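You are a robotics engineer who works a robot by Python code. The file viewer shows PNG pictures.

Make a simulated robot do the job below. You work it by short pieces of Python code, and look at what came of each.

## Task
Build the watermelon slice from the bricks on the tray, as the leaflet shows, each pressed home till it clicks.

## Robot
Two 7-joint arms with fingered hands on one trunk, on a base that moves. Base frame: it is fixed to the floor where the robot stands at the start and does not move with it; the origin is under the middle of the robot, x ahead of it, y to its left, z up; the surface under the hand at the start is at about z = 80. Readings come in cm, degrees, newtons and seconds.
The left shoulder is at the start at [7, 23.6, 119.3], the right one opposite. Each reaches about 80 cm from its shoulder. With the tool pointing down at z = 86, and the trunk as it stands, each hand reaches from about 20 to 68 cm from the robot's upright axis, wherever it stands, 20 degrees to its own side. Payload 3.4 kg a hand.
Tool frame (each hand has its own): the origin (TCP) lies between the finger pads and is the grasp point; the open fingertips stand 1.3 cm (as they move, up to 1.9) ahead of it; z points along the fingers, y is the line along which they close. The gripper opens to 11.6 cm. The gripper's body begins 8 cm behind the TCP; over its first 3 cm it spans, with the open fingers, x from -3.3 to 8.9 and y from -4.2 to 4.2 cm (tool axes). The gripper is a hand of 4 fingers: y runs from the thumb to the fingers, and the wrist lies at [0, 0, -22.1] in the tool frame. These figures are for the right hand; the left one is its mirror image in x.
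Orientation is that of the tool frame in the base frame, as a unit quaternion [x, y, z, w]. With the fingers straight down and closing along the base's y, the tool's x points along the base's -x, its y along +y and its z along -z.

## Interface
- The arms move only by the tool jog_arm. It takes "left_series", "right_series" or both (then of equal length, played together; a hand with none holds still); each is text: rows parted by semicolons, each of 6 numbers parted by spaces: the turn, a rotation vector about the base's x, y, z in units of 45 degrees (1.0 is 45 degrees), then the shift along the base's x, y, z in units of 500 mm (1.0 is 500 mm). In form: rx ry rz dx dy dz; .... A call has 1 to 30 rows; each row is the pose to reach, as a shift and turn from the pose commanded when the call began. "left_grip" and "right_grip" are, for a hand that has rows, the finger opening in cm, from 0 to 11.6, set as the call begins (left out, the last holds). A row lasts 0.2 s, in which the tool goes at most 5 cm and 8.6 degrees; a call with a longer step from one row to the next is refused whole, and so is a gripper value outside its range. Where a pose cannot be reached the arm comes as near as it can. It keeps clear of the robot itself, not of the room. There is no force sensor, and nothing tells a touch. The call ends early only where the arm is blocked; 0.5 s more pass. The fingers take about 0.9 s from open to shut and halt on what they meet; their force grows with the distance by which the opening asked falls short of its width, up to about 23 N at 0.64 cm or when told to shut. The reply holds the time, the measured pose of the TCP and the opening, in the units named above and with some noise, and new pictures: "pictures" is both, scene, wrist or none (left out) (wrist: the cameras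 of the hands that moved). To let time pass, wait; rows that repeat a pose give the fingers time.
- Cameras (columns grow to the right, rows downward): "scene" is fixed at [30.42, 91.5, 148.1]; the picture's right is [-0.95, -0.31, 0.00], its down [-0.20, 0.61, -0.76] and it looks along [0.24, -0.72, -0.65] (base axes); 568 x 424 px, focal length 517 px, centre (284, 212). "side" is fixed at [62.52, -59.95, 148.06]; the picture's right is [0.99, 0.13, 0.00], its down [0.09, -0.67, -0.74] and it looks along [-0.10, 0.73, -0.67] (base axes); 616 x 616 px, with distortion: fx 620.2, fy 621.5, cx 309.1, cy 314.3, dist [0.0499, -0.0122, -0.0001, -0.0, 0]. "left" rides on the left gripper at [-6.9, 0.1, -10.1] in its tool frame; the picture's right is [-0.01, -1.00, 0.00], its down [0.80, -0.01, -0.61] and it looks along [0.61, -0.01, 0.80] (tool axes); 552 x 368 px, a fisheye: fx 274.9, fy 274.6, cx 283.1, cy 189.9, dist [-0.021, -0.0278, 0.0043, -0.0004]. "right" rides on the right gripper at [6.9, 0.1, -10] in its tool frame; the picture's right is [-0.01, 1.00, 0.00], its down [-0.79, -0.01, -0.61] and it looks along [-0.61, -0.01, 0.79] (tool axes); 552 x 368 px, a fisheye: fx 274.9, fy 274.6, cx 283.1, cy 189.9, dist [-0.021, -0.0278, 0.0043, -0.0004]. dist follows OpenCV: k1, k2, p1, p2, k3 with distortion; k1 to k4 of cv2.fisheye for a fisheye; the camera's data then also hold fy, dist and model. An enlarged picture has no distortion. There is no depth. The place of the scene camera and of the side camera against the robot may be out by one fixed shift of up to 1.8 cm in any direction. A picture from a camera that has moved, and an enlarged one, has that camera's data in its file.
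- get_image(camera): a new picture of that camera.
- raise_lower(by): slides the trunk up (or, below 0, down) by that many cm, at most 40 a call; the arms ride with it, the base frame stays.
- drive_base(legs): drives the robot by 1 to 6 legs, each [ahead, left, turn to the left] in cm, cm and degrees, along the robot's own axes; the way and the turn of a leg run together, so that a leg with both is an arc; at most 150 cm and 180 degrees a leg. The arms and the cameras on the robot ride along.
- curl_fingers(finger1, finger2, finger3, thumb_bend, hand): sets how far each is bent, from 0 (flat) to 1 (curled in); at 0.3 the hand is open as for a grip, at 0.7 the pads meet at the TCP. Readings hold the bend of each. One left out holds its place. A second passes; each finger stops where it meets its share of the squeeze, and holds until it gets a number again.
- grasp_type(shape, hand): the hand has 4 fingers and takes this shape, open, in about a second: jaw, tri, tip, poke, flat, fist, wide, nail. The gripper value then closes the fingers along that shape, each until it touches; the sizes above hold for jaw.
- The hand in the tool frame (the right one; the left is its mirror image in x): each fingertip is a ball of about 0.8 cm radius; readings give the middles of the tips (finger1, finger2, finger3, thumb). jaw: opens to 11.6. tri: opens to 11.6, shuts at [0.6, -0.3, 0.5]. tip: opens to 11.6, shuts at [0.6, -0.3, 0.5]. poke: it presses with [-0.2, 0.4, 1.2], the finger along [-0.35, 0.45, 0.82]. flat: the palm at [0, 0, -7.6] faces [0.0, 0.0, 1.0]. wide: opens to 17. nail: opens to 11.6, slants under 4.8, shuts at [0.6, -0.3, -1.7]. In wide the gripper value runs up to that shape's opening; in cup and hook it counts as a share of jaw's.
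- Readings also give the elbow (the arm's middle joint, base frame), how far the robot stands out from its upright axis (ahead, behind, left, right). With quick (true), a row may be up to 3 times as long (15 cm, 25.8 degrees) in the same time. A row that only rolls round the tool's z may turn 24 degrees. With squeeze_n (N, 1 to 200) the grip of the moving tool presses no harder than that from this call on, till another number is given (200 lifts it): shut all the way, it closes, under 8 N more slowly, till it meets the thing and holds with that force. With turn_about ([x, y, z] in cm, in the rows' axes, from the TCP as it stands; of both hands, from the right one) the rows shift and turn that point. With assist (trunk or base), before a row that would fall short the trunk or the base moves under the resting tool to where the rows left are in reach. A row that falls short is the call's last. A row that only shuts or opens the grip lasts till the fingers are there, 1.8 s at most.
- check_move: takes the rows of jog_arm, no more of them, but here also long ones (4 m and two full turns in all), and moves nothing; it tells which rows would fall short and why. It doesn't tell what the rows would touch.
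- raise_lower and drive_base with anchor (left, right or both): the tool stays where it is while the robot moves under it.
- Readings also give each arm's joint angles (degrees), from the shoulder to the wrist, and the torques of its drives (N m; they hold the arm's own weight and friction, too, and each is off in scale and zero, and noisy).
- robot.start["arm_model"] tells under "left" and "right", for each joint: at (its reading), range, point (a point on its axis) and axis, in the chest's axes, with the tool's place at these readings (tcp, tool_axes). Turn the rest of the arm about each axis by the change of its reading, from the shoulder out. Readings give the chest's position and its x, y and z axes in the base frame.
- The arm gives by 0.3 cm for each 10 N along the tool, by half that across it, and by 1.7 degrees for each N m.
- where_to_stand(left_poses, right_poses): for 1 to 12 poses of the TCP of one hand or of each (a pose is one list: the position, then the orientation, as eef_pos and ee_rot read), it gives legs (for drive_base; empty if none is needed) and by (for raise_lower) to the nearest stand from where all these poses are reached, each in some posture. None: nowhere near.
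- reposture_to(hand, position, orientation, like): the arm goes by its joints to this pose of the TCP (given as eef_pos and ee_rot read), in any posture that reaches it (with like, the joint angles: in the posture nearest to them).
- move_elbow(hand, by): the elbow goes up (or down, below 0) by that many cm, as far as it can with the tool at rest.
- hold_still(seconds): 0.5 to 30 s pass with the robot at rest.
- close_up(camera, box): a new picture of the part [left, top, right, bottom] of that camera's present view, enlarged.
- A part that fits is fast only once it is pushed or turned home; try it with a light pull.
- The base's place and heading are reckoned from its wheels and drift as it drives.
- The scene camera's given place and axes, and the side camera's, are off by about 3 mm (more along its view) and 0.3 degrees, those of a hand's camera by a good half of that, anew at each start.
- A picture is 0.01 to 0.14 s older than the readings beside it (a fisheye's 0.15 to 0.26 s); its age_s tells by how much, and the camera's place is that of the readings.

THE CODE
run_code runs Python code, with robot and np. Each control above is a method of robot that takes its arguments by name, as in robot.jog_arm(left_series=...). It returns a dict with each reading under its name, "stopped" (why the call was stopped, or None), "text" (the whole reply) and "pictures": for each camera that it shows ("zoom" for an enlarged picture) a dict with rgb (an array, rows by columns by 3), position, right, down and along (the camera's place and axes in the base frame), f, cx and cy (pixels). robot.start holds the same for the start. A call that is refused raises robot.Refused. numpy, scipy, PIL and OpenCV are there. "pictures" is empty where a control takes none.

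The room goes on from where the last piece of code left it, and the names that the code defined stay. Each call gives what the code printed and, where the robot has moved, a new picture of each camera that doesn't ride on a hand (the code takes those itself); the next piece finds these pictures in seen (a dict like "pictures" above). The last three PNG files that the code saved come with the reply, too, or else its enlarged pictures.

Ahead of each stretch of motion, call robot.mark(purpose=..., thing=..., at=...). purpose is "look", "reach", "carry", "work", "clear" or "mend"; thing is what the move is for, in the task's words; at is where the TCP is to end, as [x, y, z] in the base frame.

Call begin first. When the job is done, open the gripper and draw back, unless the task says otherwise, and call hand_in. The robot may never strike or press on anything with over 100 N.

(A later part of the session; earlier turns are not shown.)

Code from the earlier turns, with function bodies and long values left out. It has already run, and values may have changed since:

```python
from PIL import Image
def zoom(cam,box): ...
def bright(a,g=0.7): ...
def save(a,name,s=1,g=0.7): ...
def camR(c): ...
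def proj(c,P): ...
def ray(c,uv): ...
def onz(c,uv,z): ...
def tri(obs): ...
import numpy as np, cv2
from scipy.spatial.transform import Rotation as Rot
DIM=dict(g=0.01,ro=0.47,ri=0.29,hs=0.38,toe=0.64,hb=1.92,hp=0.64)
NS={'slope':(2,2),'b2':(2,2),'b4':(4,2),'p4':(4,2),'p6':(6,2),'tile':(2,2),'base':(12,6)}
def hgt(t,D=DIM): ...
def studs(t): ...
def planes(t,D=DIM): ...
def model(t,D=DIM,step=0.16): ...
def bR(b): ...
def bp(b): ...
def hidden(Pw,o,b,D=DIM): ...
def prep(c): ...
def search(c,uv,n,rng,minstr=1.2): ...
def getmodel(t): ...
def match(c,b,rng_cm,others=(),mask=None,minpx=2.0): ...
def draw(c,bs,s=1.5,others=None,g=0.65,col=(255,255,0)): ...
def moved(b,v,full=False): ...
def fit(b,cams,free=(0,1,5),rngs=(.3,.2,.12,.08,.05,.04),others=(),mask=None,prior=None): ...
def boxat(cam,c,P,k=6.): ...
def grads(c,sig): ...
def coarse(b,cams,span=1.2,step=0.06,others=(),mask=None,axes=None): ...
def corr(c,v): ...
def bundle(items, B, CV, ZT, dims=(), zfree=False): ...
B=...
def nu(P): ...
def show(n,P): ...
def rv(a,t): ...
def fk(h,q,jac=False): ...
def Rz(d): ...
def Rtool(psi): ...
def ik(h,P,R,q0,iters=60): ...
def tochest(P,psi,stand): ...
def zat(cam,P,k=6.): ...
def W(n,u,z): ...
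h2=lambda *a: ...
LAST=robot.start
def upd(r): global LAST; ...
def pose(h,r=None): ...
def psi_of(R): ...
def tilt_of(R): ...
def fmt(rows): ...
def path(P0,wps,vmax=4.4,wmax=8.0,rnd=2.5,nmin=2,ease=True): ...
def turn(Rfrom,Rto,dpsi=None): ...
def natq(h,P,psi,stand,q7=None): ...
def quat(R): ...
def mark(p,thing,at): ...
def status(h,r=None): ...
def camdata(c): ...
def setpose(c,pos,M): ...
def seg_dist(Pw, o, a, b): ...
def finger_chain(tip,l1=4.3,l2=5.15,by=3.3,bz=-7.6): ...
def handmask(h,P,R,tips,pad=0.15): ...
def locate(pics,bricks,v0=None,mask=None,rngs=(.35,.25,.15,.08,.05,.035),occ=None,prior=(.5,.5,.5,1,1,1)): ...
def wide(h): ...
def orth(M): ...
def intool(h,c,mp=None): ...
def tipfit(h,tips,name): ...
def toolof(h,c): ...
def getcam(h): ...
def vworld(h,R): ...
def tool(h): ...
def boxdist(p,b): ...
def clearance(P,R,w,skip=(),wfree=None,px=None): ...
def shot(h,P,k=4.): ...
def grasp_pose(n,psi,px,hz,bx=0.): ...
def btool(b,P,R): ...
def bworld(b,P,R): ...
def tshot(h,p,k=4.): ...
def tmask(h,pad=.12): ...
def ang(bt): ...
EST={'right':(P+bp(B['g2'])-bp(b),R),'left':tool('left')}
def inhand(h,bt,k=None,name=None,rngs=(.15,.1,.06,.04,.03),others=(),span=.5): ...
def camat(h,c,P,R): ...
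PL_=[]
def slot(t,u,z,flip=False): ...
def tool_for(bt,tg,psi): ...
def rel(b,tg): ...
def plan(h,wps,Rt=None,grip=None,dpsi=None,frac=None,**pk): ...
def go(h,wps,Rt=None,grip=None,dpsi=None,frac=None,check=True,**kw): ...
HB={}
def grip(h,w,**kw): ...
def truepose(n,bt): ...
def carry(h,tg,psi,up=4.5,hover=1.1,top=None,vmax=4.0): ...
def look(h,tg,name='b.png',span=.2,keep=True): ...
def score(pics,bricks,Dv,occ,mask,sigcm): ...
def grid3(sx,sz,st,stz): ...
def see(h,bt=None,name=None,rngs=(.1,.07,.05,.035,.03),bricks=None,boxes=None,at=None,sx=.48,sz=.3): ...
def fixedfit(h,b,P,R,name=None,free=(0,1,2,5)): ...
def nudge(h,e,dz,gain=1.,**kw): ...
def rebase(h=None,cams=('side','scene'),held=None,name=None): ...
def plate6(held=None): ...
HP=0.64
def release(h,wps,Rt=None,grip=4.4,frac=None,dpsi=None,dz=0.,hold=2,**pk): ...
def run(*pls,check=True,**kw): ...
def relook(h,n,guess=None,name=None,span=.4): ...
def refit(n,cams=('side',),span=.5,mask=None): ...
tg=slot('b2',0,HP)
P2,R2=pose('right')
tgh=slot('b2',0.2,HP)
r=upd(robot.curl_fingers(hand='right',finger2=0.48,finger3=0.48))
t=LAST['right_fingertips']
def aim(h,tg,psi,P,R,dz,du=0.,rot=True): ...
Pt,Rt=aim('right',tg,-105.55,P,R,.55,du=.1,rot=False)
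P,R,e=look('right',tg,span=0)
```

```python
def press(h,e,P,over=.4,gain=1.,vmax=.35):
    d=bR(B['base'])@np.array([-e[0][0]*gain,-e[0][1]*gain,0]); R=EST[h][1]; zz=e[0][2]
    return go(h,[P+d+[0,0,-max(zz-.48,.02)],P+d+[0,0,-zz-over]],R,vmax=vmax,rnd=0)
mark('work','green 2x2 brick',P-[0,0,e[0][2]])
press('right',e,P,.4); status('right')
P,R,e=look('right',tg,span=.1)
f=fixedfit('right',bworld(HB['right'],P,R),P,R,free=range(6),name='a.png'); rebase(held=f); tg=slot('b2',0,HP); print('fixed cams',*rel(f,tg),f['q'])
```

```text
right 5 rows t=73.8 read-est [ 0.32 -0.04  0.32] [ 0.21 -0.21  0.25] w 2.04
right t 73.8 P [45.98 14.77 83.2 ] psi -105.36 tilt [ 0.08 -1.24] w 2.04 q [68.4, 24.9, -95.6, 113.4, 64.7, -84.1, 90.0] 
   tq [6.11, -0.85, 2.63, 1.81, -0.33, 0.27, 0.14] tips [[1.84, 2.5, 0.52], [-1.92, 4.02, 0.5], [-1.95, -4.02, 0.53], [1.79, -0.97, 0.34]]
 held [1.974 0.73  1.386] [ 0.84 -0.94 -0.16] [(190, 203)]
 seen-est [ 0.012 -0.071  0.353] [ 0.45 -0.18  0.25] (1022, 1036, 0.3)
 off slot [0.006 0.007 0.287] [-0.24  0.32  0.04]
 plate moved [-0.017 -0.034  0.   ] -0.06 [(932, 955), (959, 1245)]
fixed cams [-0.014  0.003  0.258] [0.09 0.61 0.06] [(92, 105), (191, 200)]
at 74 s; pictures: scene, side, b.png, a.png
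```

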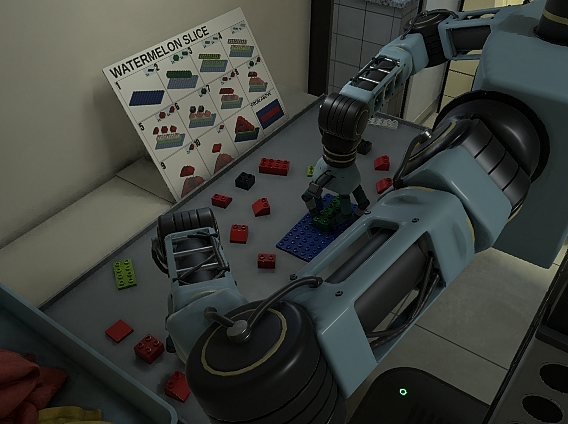

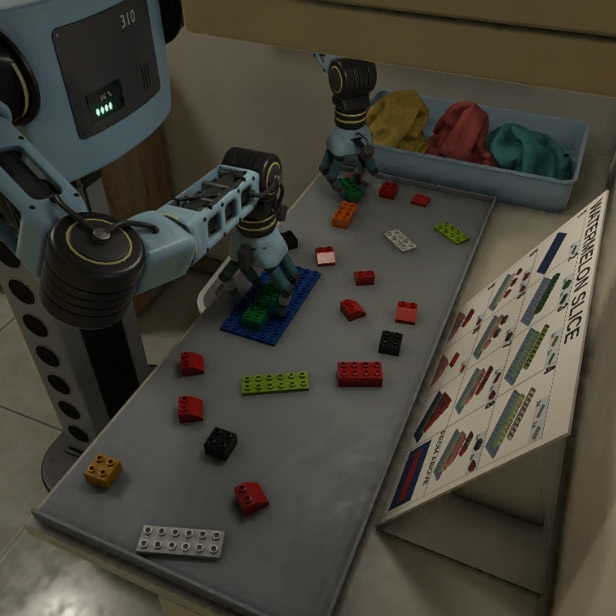

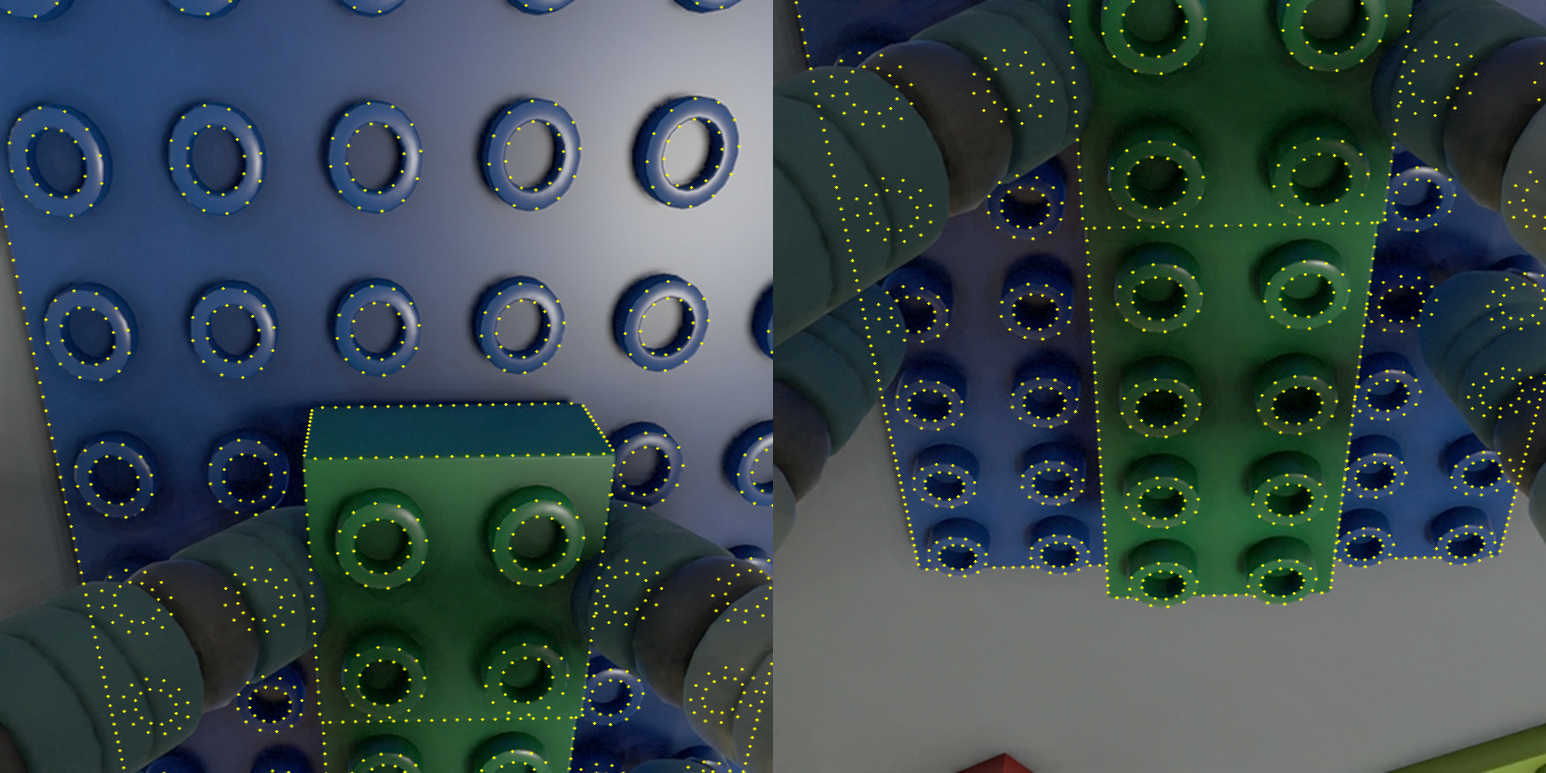

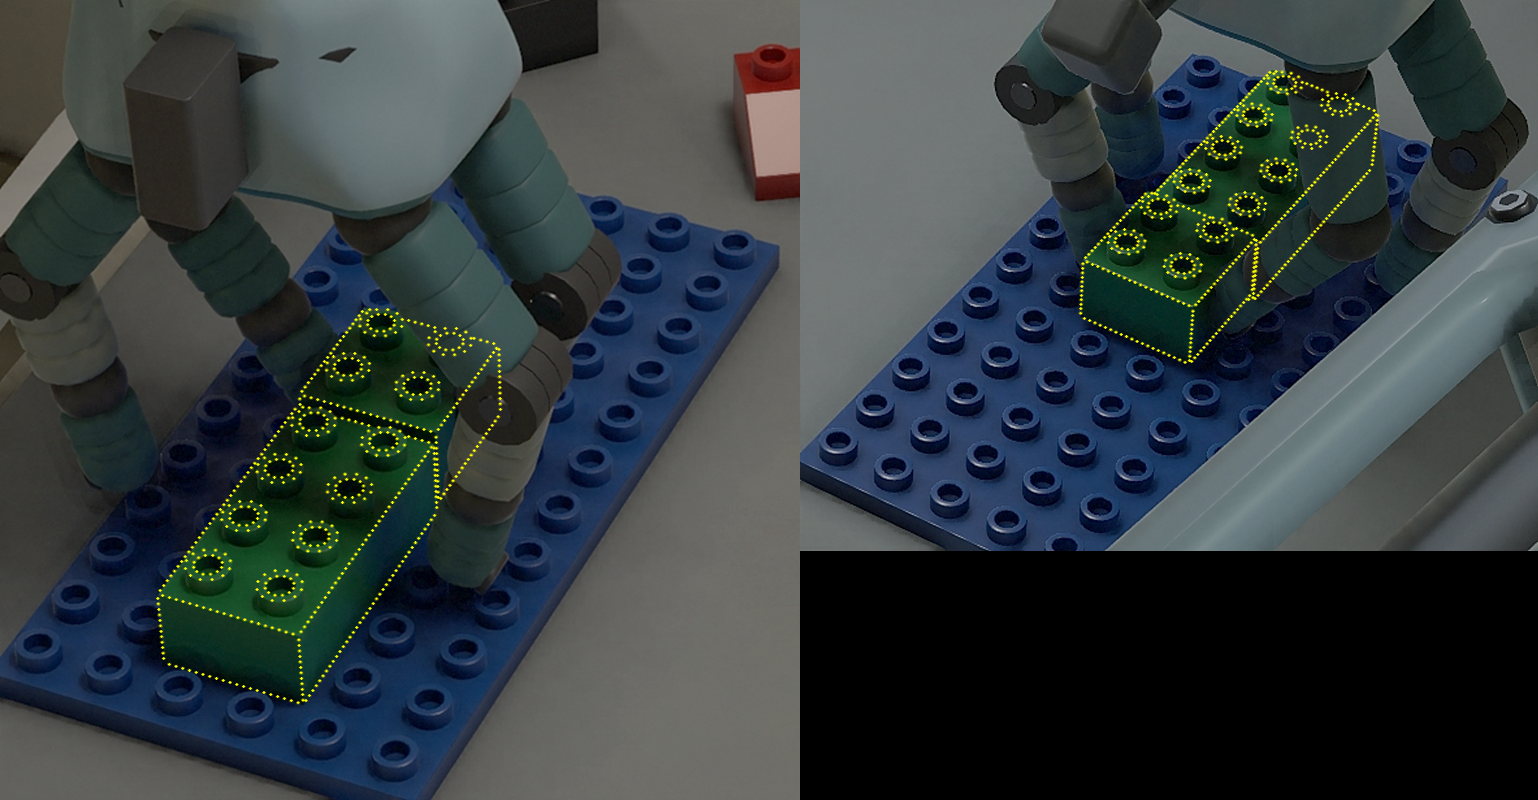

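```python
def toppose(tg,psi,px,dz,bx=0.):
    """tool pose with the fingertip pair px over the brick, the balls' middles dz over its seated top"""
    R=Rtool(psi); c=bp(tg)+bR(tg)@[bx,0,0]+[0,0,hgt(tg['t'],DIM)+dz]; return c-R@np.array([px,0,.5]),R
Pc,Rc=EST['right']; psi=B['base']['yaw']-180
EST['right']=(np.r_[P[:2],Pc[2]+.1],Rc); Pc=EST['right'][0]
Pp,Rp=toppose(tg,psi,1.9,1.75)
run(release('right',[np.r_[Pc[:2],Pp[2]],Pp],Rp,grip=5.2,dz=.25,vmax=1.5,rnd=.5)); status('right')
Ps,Rs=see('right',bricks=[B['base']]+PL_,name=None)
zq=zat('side',bp(tg)+[0,0,2]); save(zq['rgb'],'a.png',1.5,.5)
f=fixedfit('right',f,*EST['right'],free=range(6)); print('fixed cams',*rel(f,tg),f['q'])
```

```text
right 6 rows t=75.3 read-est [ 0.25  0.02 -0.05] [ 0.19 -0.43 -0.05] w 5.25
right t 75.3 P [46.71 14.61 85.68] psi -105.37 tilt [ 0.19 -0.43] w 5.25 q [71.8, 24.7, -93.3, 113.5, 70.1, -86.3, 89.2] 
   tq [7.54, -1.93, 3.48, 2.29, -0.15, 0.2, 0.15] tips [[1.9, 3.4, 0.53], [-1.87, 3.52, 0.5], [-1.84, -3.36, 0.5], [1.81, -3.41, 0.34]]
 seen-est [-0.055  0.023 -0.051] [ 0.4  -0.24 -0.27] (1510, 1725, 0.3)
fixed cams [0.001 0.099 0.251] [0.42 0.7  0.29] [(149, 157), (220, 238)]
at 75 s; pictures: scene, side, a.png
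```

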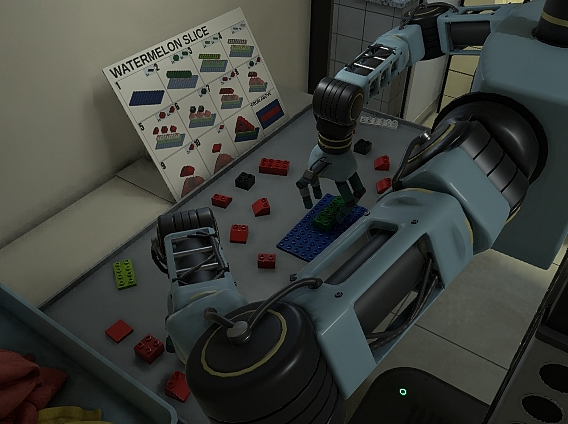

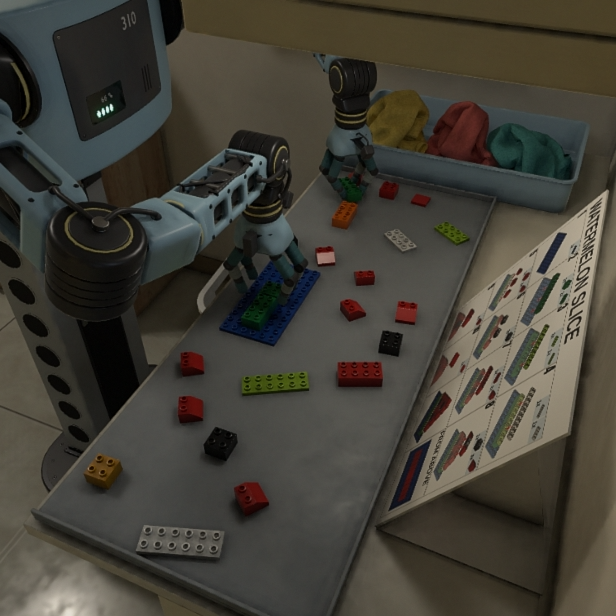

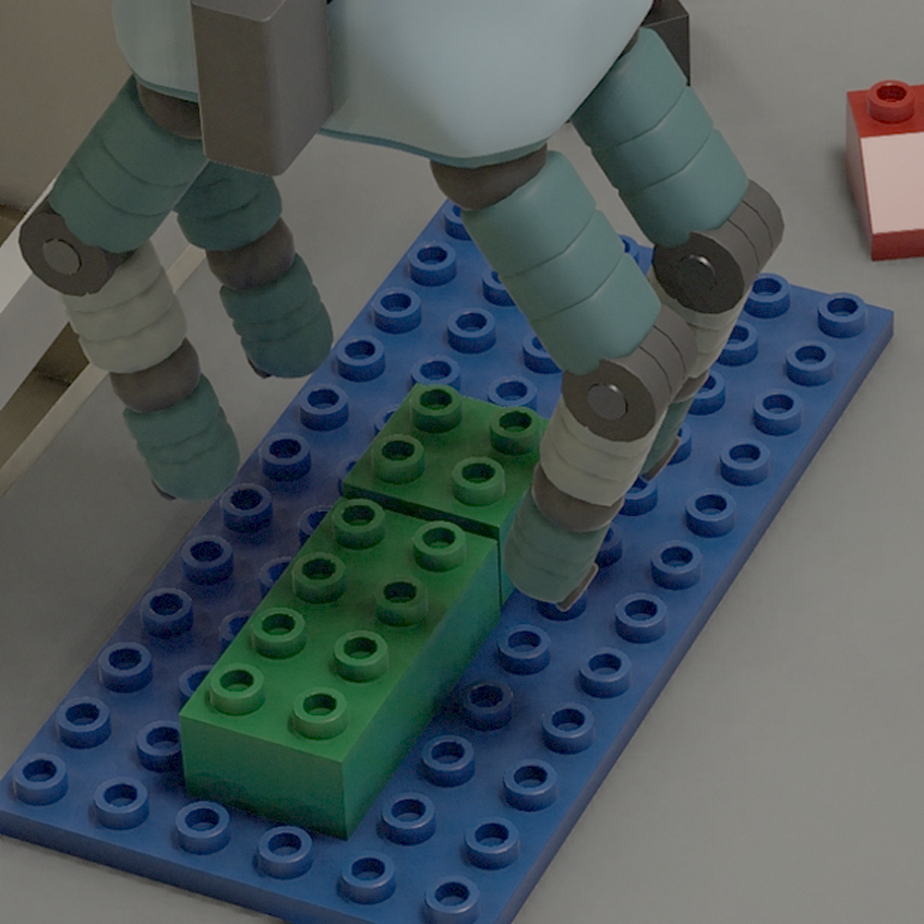

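```python
import inspect
print(DIM, NS)
status('right'); status('left')
z1=zat('side',bp(B['base'])+[0,0,2],3); z2=zat('scene',bp(B['base'])+[0,0,2],3)
Image.fromarray(z1['rgb']).save('a.png'); Image.fromarray(z2['rgb']).save('b.png')
Image.fromarray(robot.get_image(camera='side')['pictures']['side']['rgb']).save('c.png')
```

```text
{'g': 0.029, 'ro': 0.457, 'ri': 0.29, 'hs': 0.42, 'toe': 0.677, 'hb': 1.885, 'hp': 0.603} {'slope': (2, 2), 'b2': (2, 2), 'b4': (4, 2), 'p4': (4, 2), 'p6': (6, 2), 'tile': (2, 2), 'base': (12, 6)}
right t 75.3 P [46.71 14.61 85.68] psi -105.37 tilt [ 0.19 -0.43] w 5.25 q [71.8, 24.7, -93.3, 113.5, 70.1, -86.3, 89.2] 
   tq [7.54, -1.93, 3.48, 2.29, -0.15, 0.2, 0.15] tips [[1.9, 3.4, 0.53], [-1.87, 3.52, 0.5], [-1.84, -3.36, 0.5], [1.81, -3.41, 0.34]]
left t 75.3 P [56.51 50.13 83.41] psi -62.01 tilt [ 0.1  -0.06] w 1.73 q [37.1, 86.4, -62.2, 123.9, 72.8, -71.1, 83.6] 
   tq [5.28, 6.05, 5.66, 1.55, 0.05, 0.05, 0.03] tips [[-1.92, 2.13, 0.44], [1.9, 1.85, 0.51], [1.99, -1.71, 0.47], [-1.92, -1.44, 0.51]]
at 75 s; pictures: a.png, b.png, c.png
```

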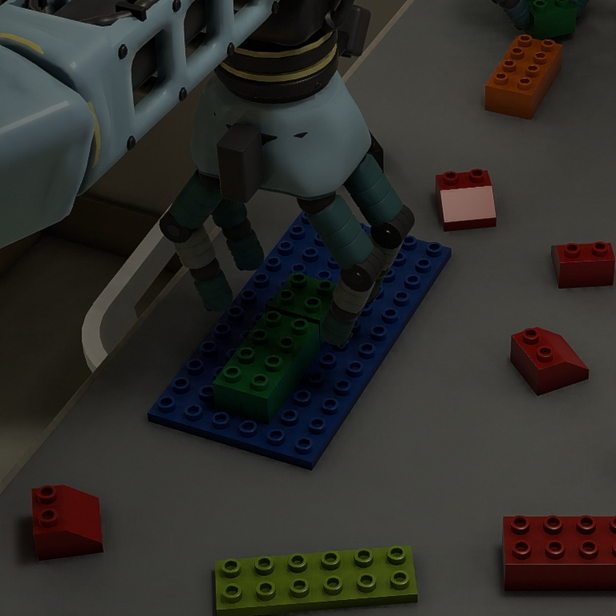

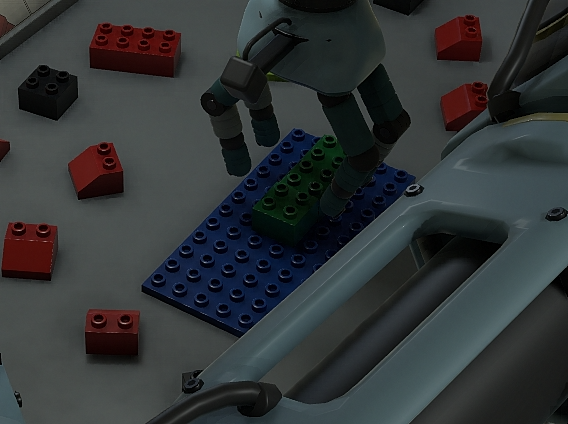

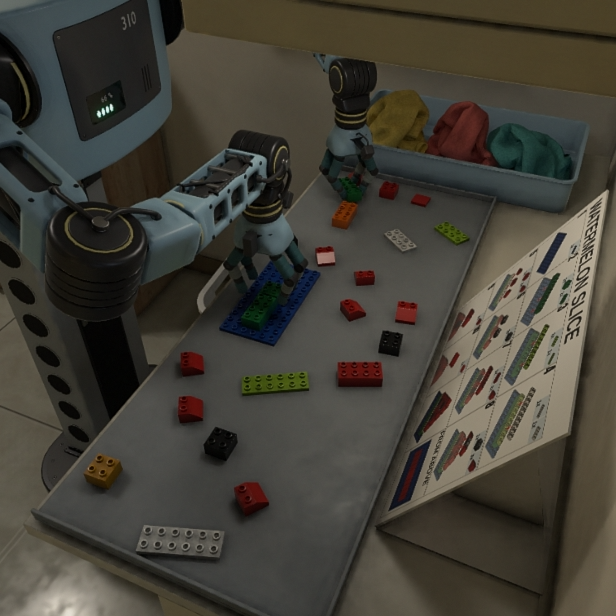

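```python
B.pop('g2',None)
tg=slot('b2',0,HP); P,R=EST['right']
f=fixedfit('right',dict(tg,z=tg['z']+.25),P,R); rebase(held=f); tg=slot('b2',0,HP)
f=fixedfit('right',f,P,R,free=range(6)); print(rel(f,tg),f['q'])
def toppose2(tg,psi,px,dz,bx=0.,lean=8.):
    """as toppose, the hand leant so that the other pair stands higher"""
    R0=Rtool(psi)
    for s in(1,-1):
        R=R0@Rot.from_rotvec([0,s*np.radians(lean),0]).as_matrix()
        if (R@np.array([-px,0,0]))[2]>=(R@np.array([px,0,0]))[2]: break
    c=bp(tg)+bR(tg)@[bx,0,0]+[0,0,hgt(tg['t'],DIM)+dz]; return c-R@np.array([px,0,.5]),R
Pa,Ra=toppose2(tg,-105.3,1.9,1.75); print(Pa,P,turn(R,Ra))
```

```text
plate moved [-0.001  0.097  0.   ] 0.17 [(1206, 1249), (1248, 1598)]
(array([0.003, 0.007, 0.256]), array([0.4 , 0.72, 0.1 ])) [(148, 156), (226, 238)]
[46.39  14.704 85.993] [46.46  14.594 85.733] [-7.716  2.112  0.013]
at 75 s; pictures: 380_zoom.png, 381_zoom.png, 382_zoom.png
```

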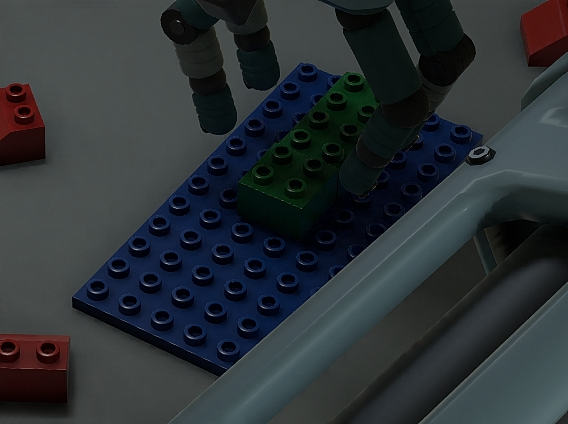

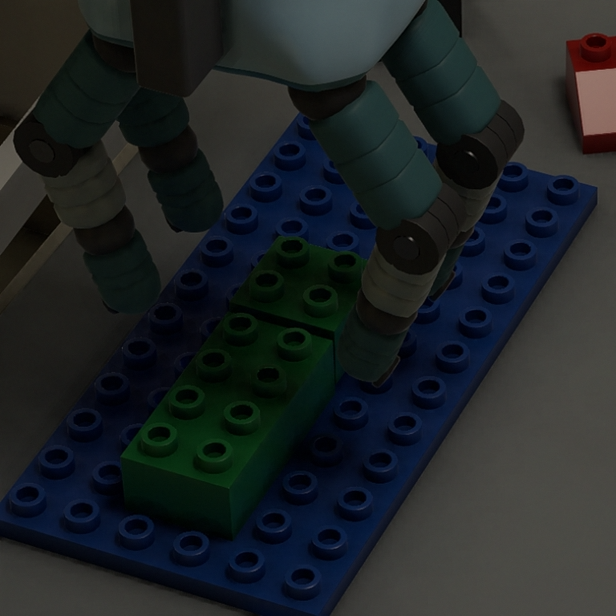

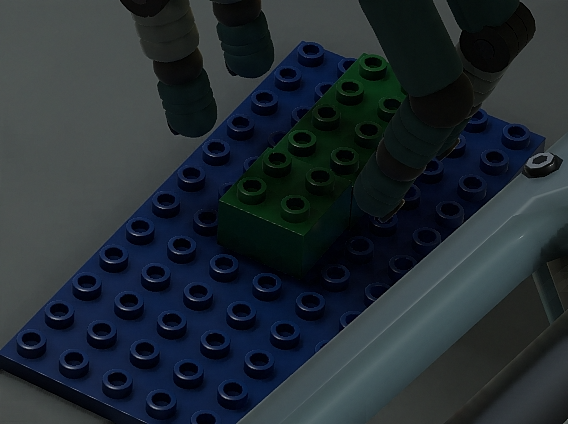

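```python
Pb,_=toppose2(tg,-105.2,1.9,1.5); Pc,Ra=toppose2(tg,-105.2,1.9,.55); Pa,_=toppose2(tg,-105.2,1.9,1.75)
mark('work','green 2x2 brick',Pc)
w=turn(R,Ra)
rows=[(np.radians(w*f_),(Pa-P)*f_) for f_ in(.3,.7,1.)]+[(np.radians(w),p-P) for p in(Pb,Pb*.65+Pc*.35,Pb*.3+Pc*.7,Pc)]
print(fmt(rows))
r=upd(robot.jog_arm(right_series=fmt(rows),right_grip=0.1)); EST['right']=(Pc,Ra); status('right'); print(pose('right')[0]-Pc)
f=fixedfit('right',dict(tg,z=tg['z']+.1),*pose('right'),name='a.png'); print(rel(f,tg),f['q'])
```

```text
-0.05145 0.01403 0.00076 -0.00040 0.00065 0.00156; -0.12006 0.03275 0.00176 -0.00094 0.00153 0.00363; -0.17151 0.04678 0.00252 -0.00135 0.00218 0.00519; -0.17151 0.04678 0.00252 -0.00135 0.00218 0.00019; -0.17151 0.04678 0.00252 -0.00135 0.00218 -0.00646; -0.17151 0.04678 0.00252 -0.00135 0.00218 -0.01311; -0.17151 0.04678 0.00252 -0.00135 0.00218 -0.01881
right t 77.2 P [46.73 14.87 84.9 ] psi -105.48 tilt [-7.42  1.99] w 0.86 q [72.5, 17.8, -95.7, 107.7, 70.5, -92.5, 90.9] 
   tq [5.45, -1.45, 1.79, 1.78, -0.08, 0.33, 0.16] tips [[1.91, 1.47, 0.52], [-1.86, 0.71, 0.5], [-1.89, -0.92, 0.51], [1.91, -1.47, 0.55]]
[0.337 0.167 0.107]
(array([0.084, 0.016, 0.245]), array([0.  , 0.  , 0.59])) [(35, 47), (107, 141)]
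at 77 s; pictures: scene, side, a.png
```

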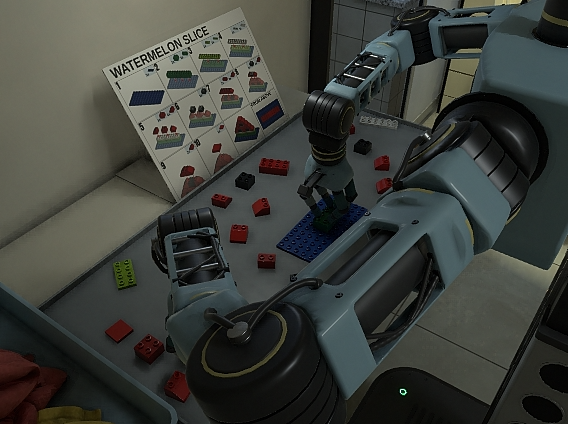

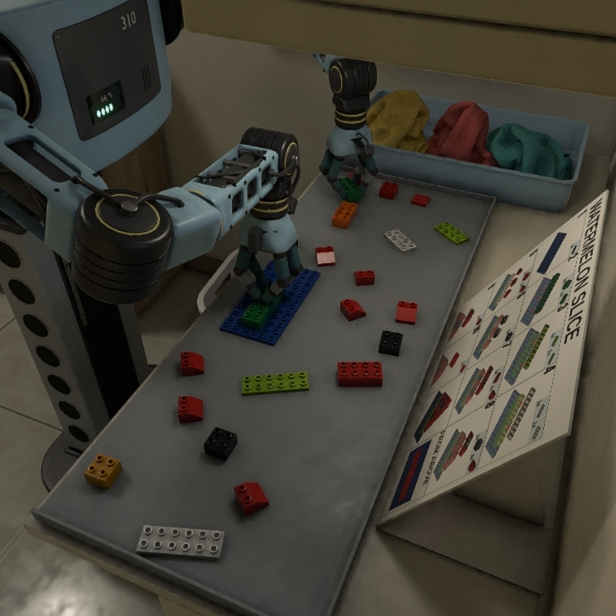

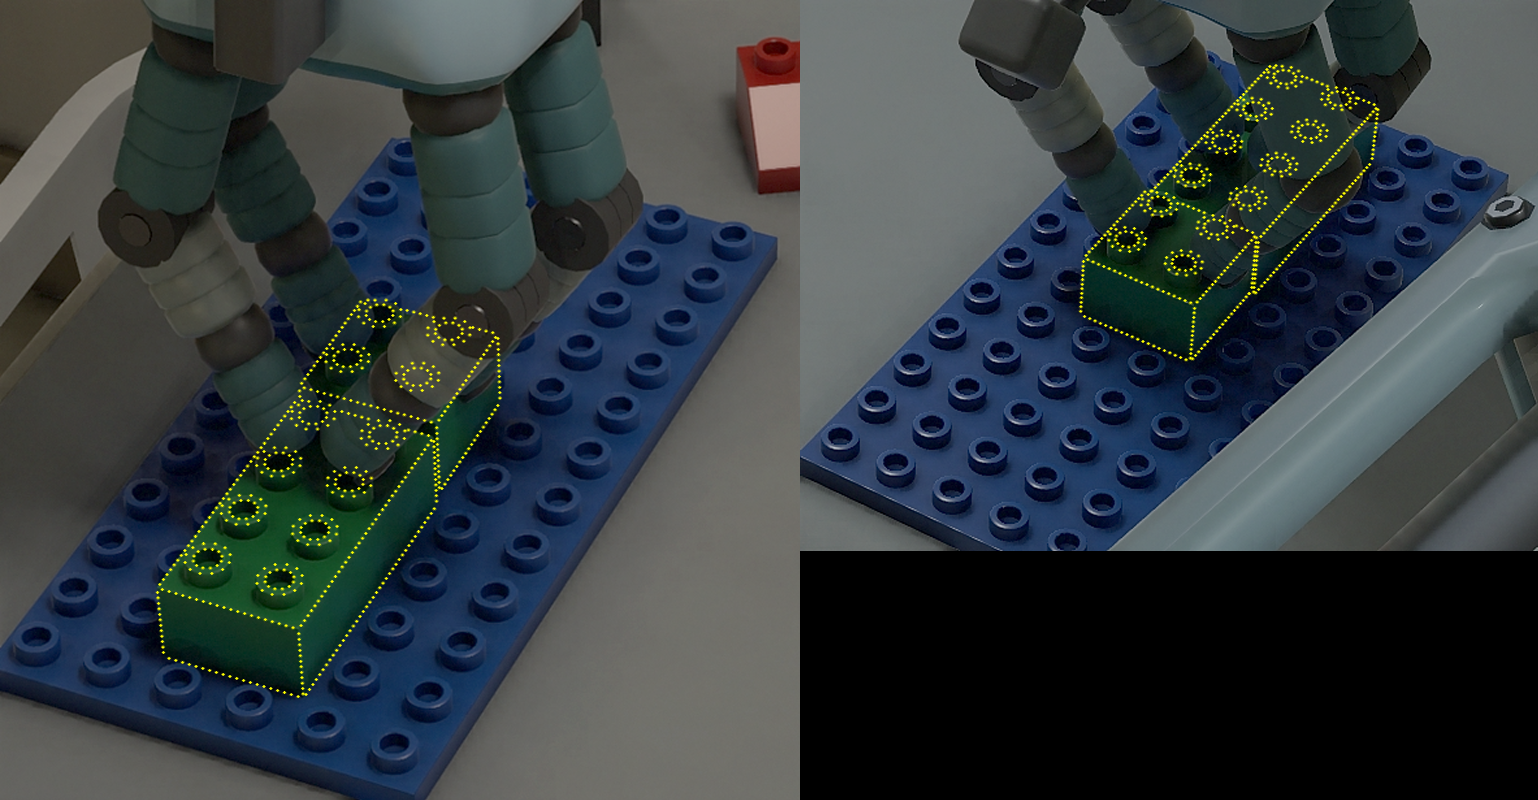

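```python
r=robot.get_image(camera='right'); Image.fromarray(r['pictures']['right']['rgb']).resize((1104,736)).save('a.png')
z=zoom('right',[200,100,370,270]); Image.fromarray(z['rgb']).save('b.png')
z=zat('scene',bp(tg)+[0,0,2],12); Image.fromarray(z['rgb']).save('c.png')
print(LAST['text'])
```

```text
time_s: 77.2
left_eef_pos: [56.5, 50.13, 83.4]
left_ee_rot: [0.515, 0.857, 0.001, 0.0]
left_gripper_width: 1.74
left_shape: jaw
left_bend: [0.61, 0.62, 0.64, 0.65]
left_fingertips: [[-1.92, 2.13, 0.44], [1.87, 1.98, 0.52], [1.99, -1.71, 0.47], [-1.91, -1.66, 0.45]]
left_joint angles: [37.1, 86.3, -62.2, 123.8, 72.7, -71.1, 83.6]
left_joint torques: [5.81, 6.21, 5.53, 1.59, 0.05, 0.07, 0.02]
left_elbow: [37.97, 71.71, 116.41]
right_eef_pos: [46.73, 14.87, 84.9]
right_ee_rot: [0.794, 0.604, -0.053, 0.041]
right_gripper_width: 0.86
right_shape: jaw
right_bend: [0.66, 0.7, 0.69, 0.65]
right_fingertips: [[1.91, 1.47, 0.52], [-1.86, 0.71, 0.5], [-1.89, -0.92, 0.51], [1.91, -1.47, 0.55]]
right_joint angles: [72.5, 17.8, -95.7, 107.7, 70.5, -92.5, 90.9]
right_joint torques: [5.45, -1.45, 1.79, 1.78, -0.08, 0.33, 0.16]
right_elbow: [36.7, -11.06, 110.83]
right joints allow a turn about the tool's z of: [90.0, -260.0]
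trunk travel left (down, up): [-69.7, 24.3]
robot x, y, heading: [13.43, 26.19, -15.9]
stands out: [42.0, 26.3, 57.5, 34.4]
chest position: [13.96, 26.26, 118.93]
chest axes: [[0.961, -0.2765, -0.0019], [0.2765, 0.961, -0.0014], [0.0022, 0.0008, 1.0]]
at 77 s; pictures: a.png, b.png, c.png
```

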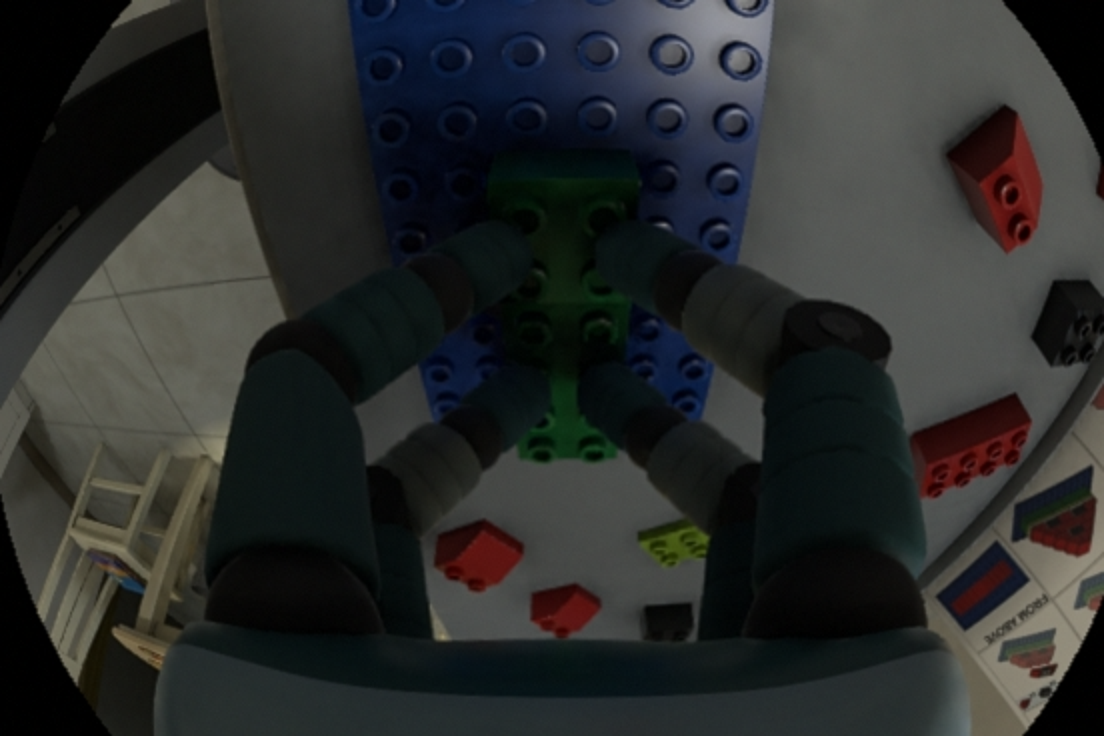

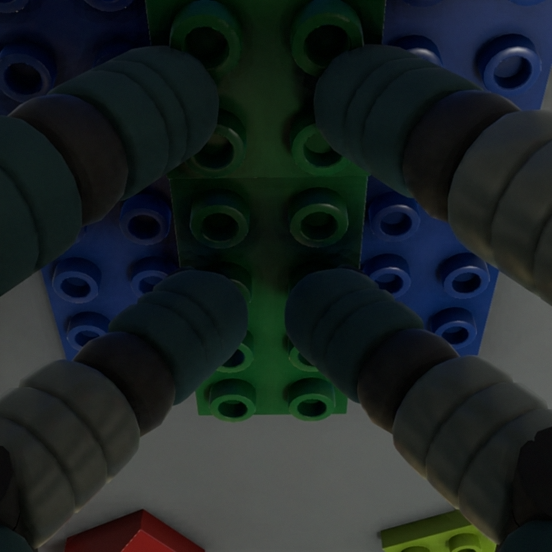

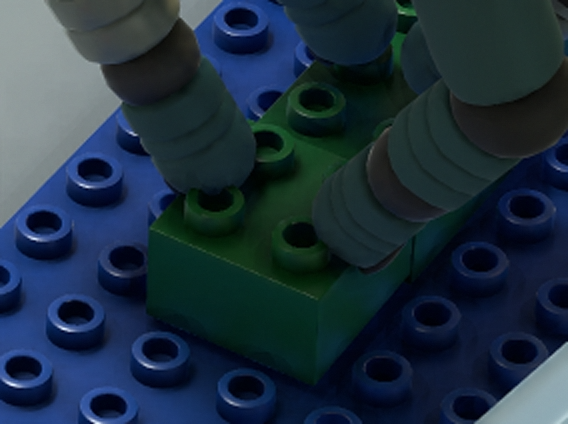

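```python
P,R=see('right',None,name='a.png',bricks=[B['base']]+PL_,sz=.45)
for t in LAST['right_fingertips']: print((bR(tg).T@(P+R@np.array(t)-bp(tg))-[0,0,DIM['hb']]).round(2))
print(P-pose('right')[0])
g=plate6(held=f)
```

```text
seen-est [0.022 0.008 0.144] [ 0.38 -0.21 -0.15] (797, 903, 0.31)
[ 0.02 -1.5   0.69]
[-3.71 -0.72  1.2 ]
[-3.74  0.91  1.2 ]
[0.03 1.44 0.65]
[-0.315 -0.159  0.037]
 plate [ 0.004  0.001 -0.005] [ 0.03 -0.02 -0.02] [(1185, 1215), (1173, 1493)]
at 77 s; pictures: a.png
```

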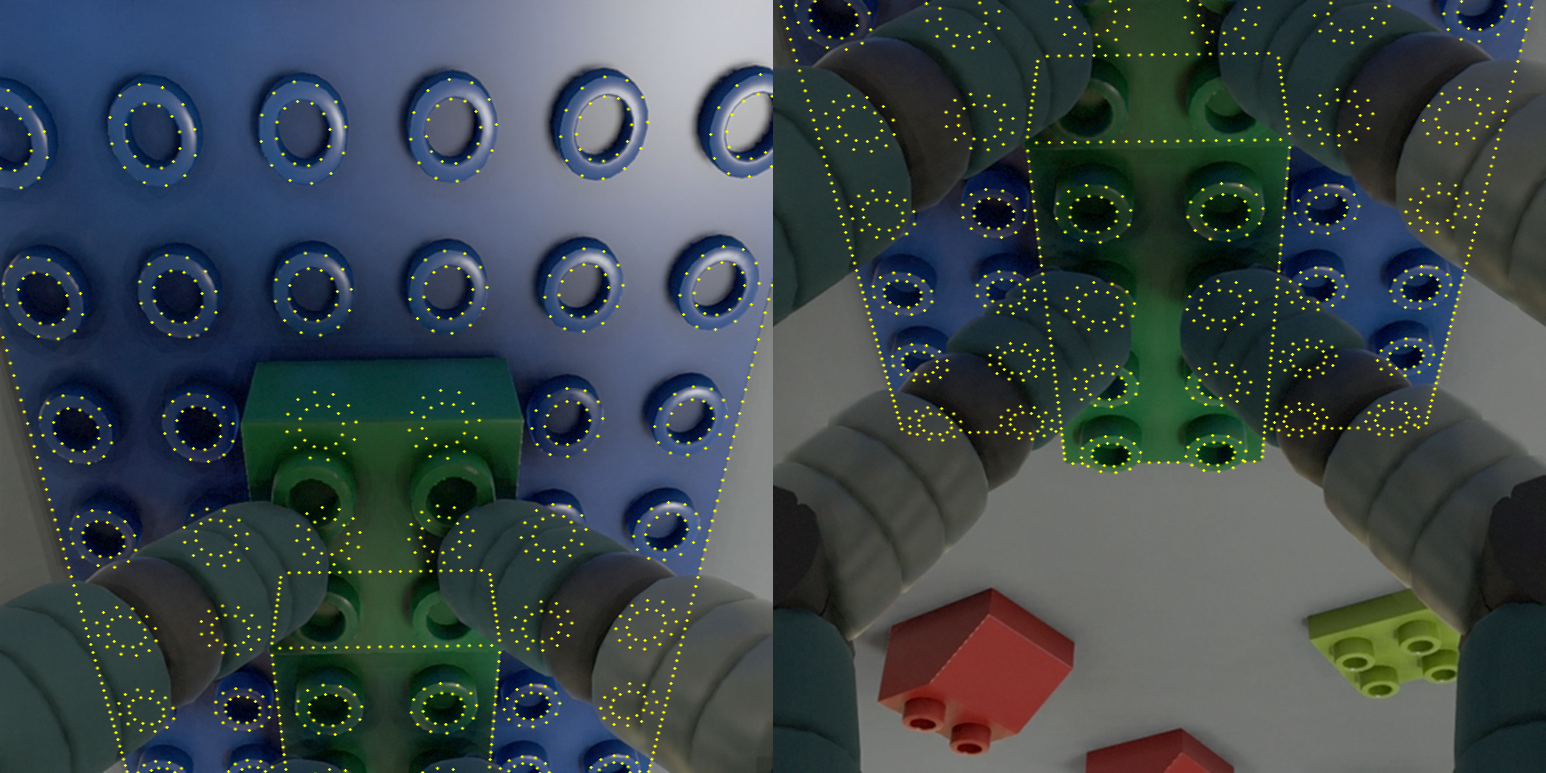

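```python
def handfit(h,b,P,R,name=None,free=range(6),k=None,span=.3):
    bt=btool(b,P,R); oth=[btool(o,P,R) for o in PL_]
    k=k or {2:4.,4:2.6,6:2.}[NS[b['t']][0]]
    z=tshot(h,bp(bt)+bR(bt)@[0,0,1.],k); m=tmask(h)
    g=fit(bt,[z],free=free,mask=m,rngs=(.15,.1,.06,.04,.03),others=oth,prior=(.5,.5,.5,5,5,5))
    if name: Image.fromarray(draw(z,[g],1.5)).save(name)
    o=bworld(g,P,R); o['q']=g['q']; return o
for z0 in(0,.12,.25):
    g=handfit('right',dict(tg,z=tg['z']+z0),P,R,name='a.png' if z0==0 else 'b.png'); print(z0,*rel(g,tg),g['q'])
    g=fixedfit('right',dict(tg,z=tg['z']+z0),P,R,free=(2,),name='c.png' if z0==0 else None); print('  fixed',*rel(g,tg),g['q'])
```

```text
0 [0.007 0.006 0.252] [0.15 1.73 0.03] [(144, 149)]
  fixed [0.   0.   0.19] [0. 0. 0.] [(29, 57), (103, 139)]
0.12 [0.008 0.    0.265] [0.07 1.76 0.09] [(144, 149)]
  fixed [0.    0.    0.191] [0. 0. 0.] [(24, 57), (104, 139)]
0.25 [0.009 0.001 0.267] [0.08 1.76 0.08] [(140, 149)]
  fixed [0.   0.   0.19] [0. 0. 0.] [(30, 57), (95, 139)]
at 77 s; pictures: a.png, c.png, b.png
```

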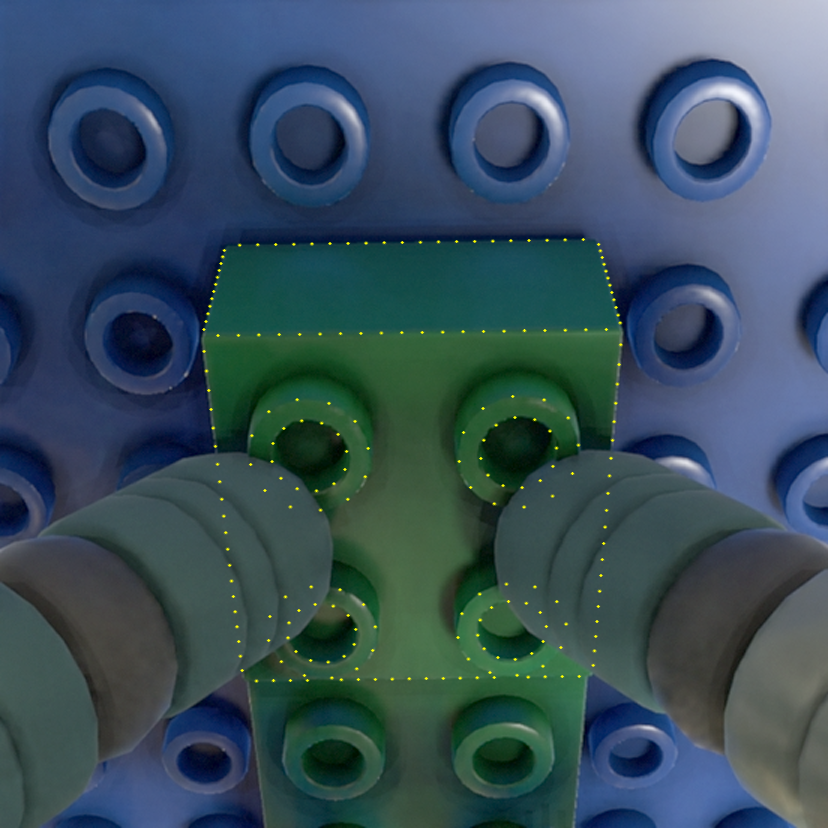

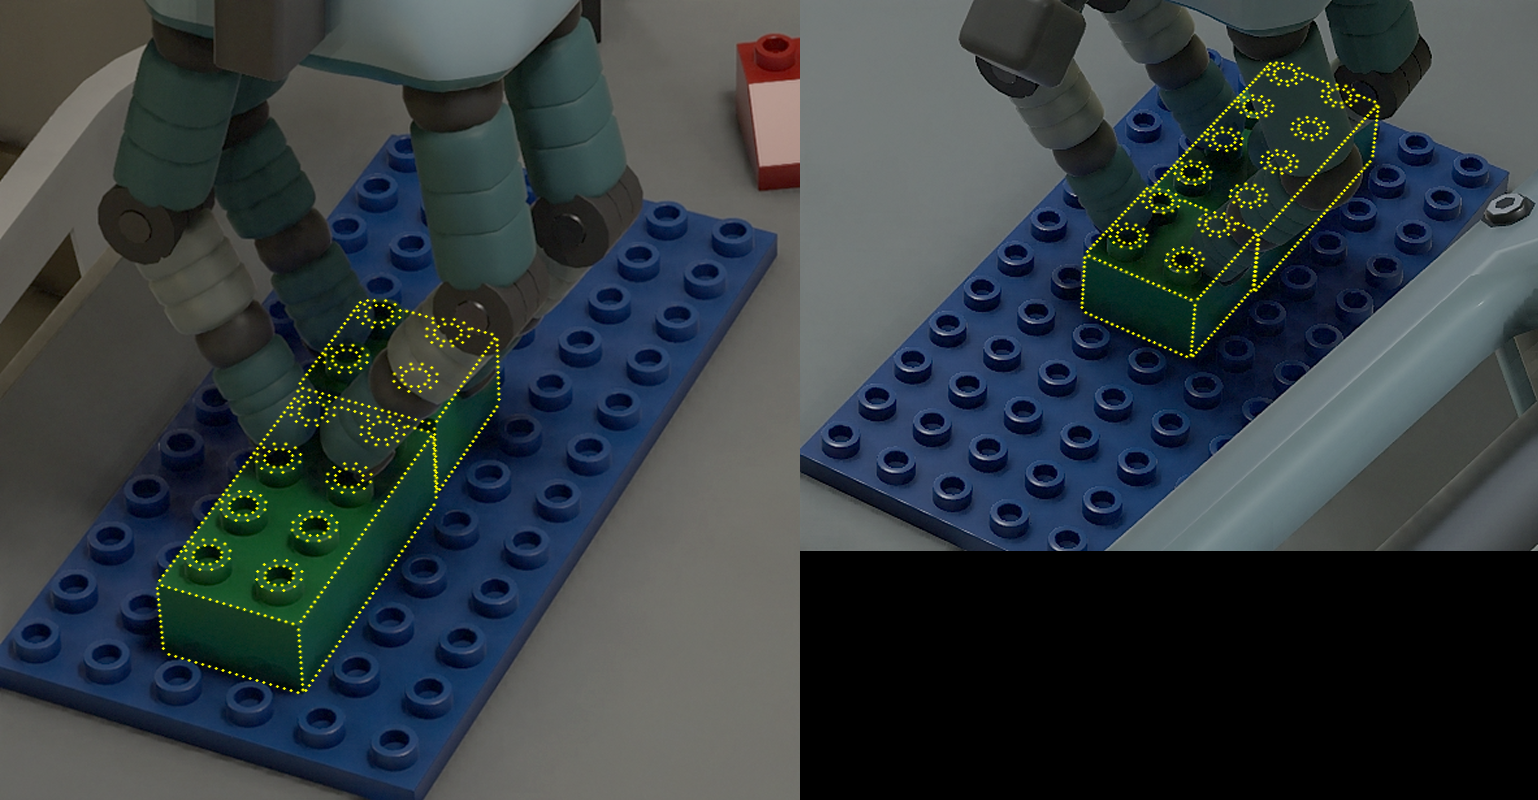

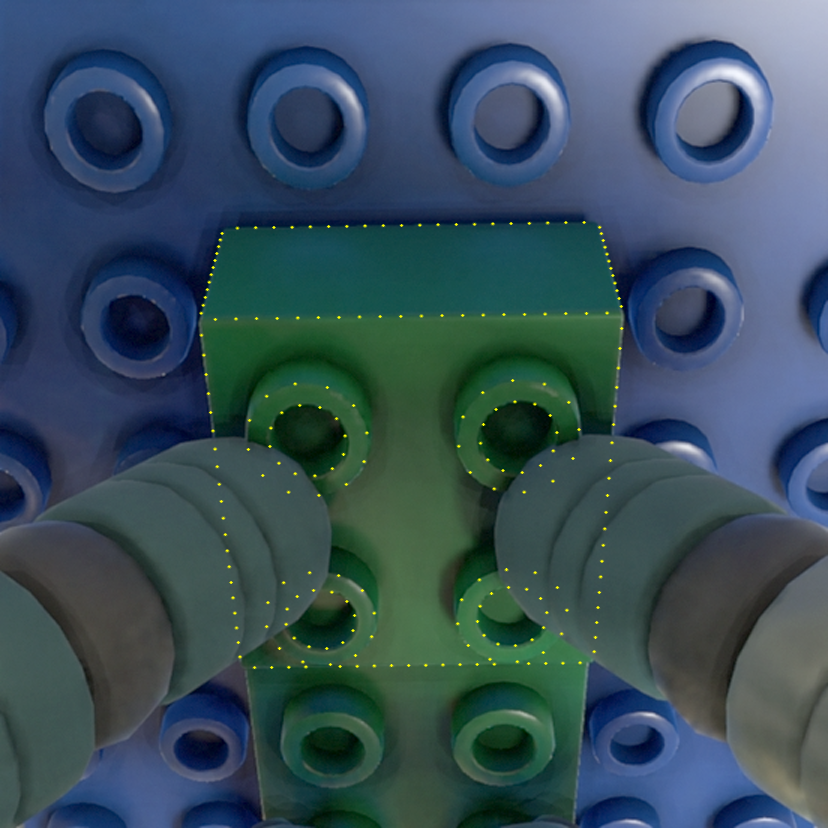

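```python
Pd=Pc+[0,0,-.45]; mark('work','green 2x2 brick',Pd)
go('right',[Pd],vmax=.3,rnd=0,ease=False); status('right')
P,R=see('right',None,sz=.5)
for t in LAST['right_fingertips']: print((bR(tg).T@(P+R@np.array(t)-bp(tg))-[0,0,DIM['hb']]).round(2))
for z0 in(0,.2):
    g=handfit('right',dict(tg,z=tg['z']+z0),P,R,name='a.png'); print(z0,*rel(g,tg),g['q'])
```

```text
right 2 rows t=78.2 read-est [-0.04  0.14  0.26] [-0.01  0.06 -0.28] w 0.61
right t 78.2 P [46.35 14.84 84.6 ] psi -105.48 tilt [-7.72  2.19] w 0.61 q [72.2, 17.7, -96.0, 107.4, 70.4, -92.5, 90.9] 
   tq [6.68, -0.15, 2.27, -0.22, -1.45, 1.12, 0.06] tips [[1.89, -0.13, -0.24], [-1.86, 0.71, 0.5], [-1.94, -0.07, 0.05], [1.86, -1.0, 0.28]]
 seen-est [-0.469  0.03   0.24 ] [0.3  0.37 0.62] (483, 1074, 0.81)
[-0.    0.61  1.08]
[-3.81 -0.26  0.85]
[-3.84  0.51  1.31]
[-0.11  1.48  0.58]
0 [-0.022 -0.161  0.046] [-1.68 -0.05  0.03] [(115, 156)]
0.2 [-0.019 -0.16   0.037] [-1.67 -0.15  0.02] [(117, 156)]
at 78 s; pictures: scene, side, a.png
```

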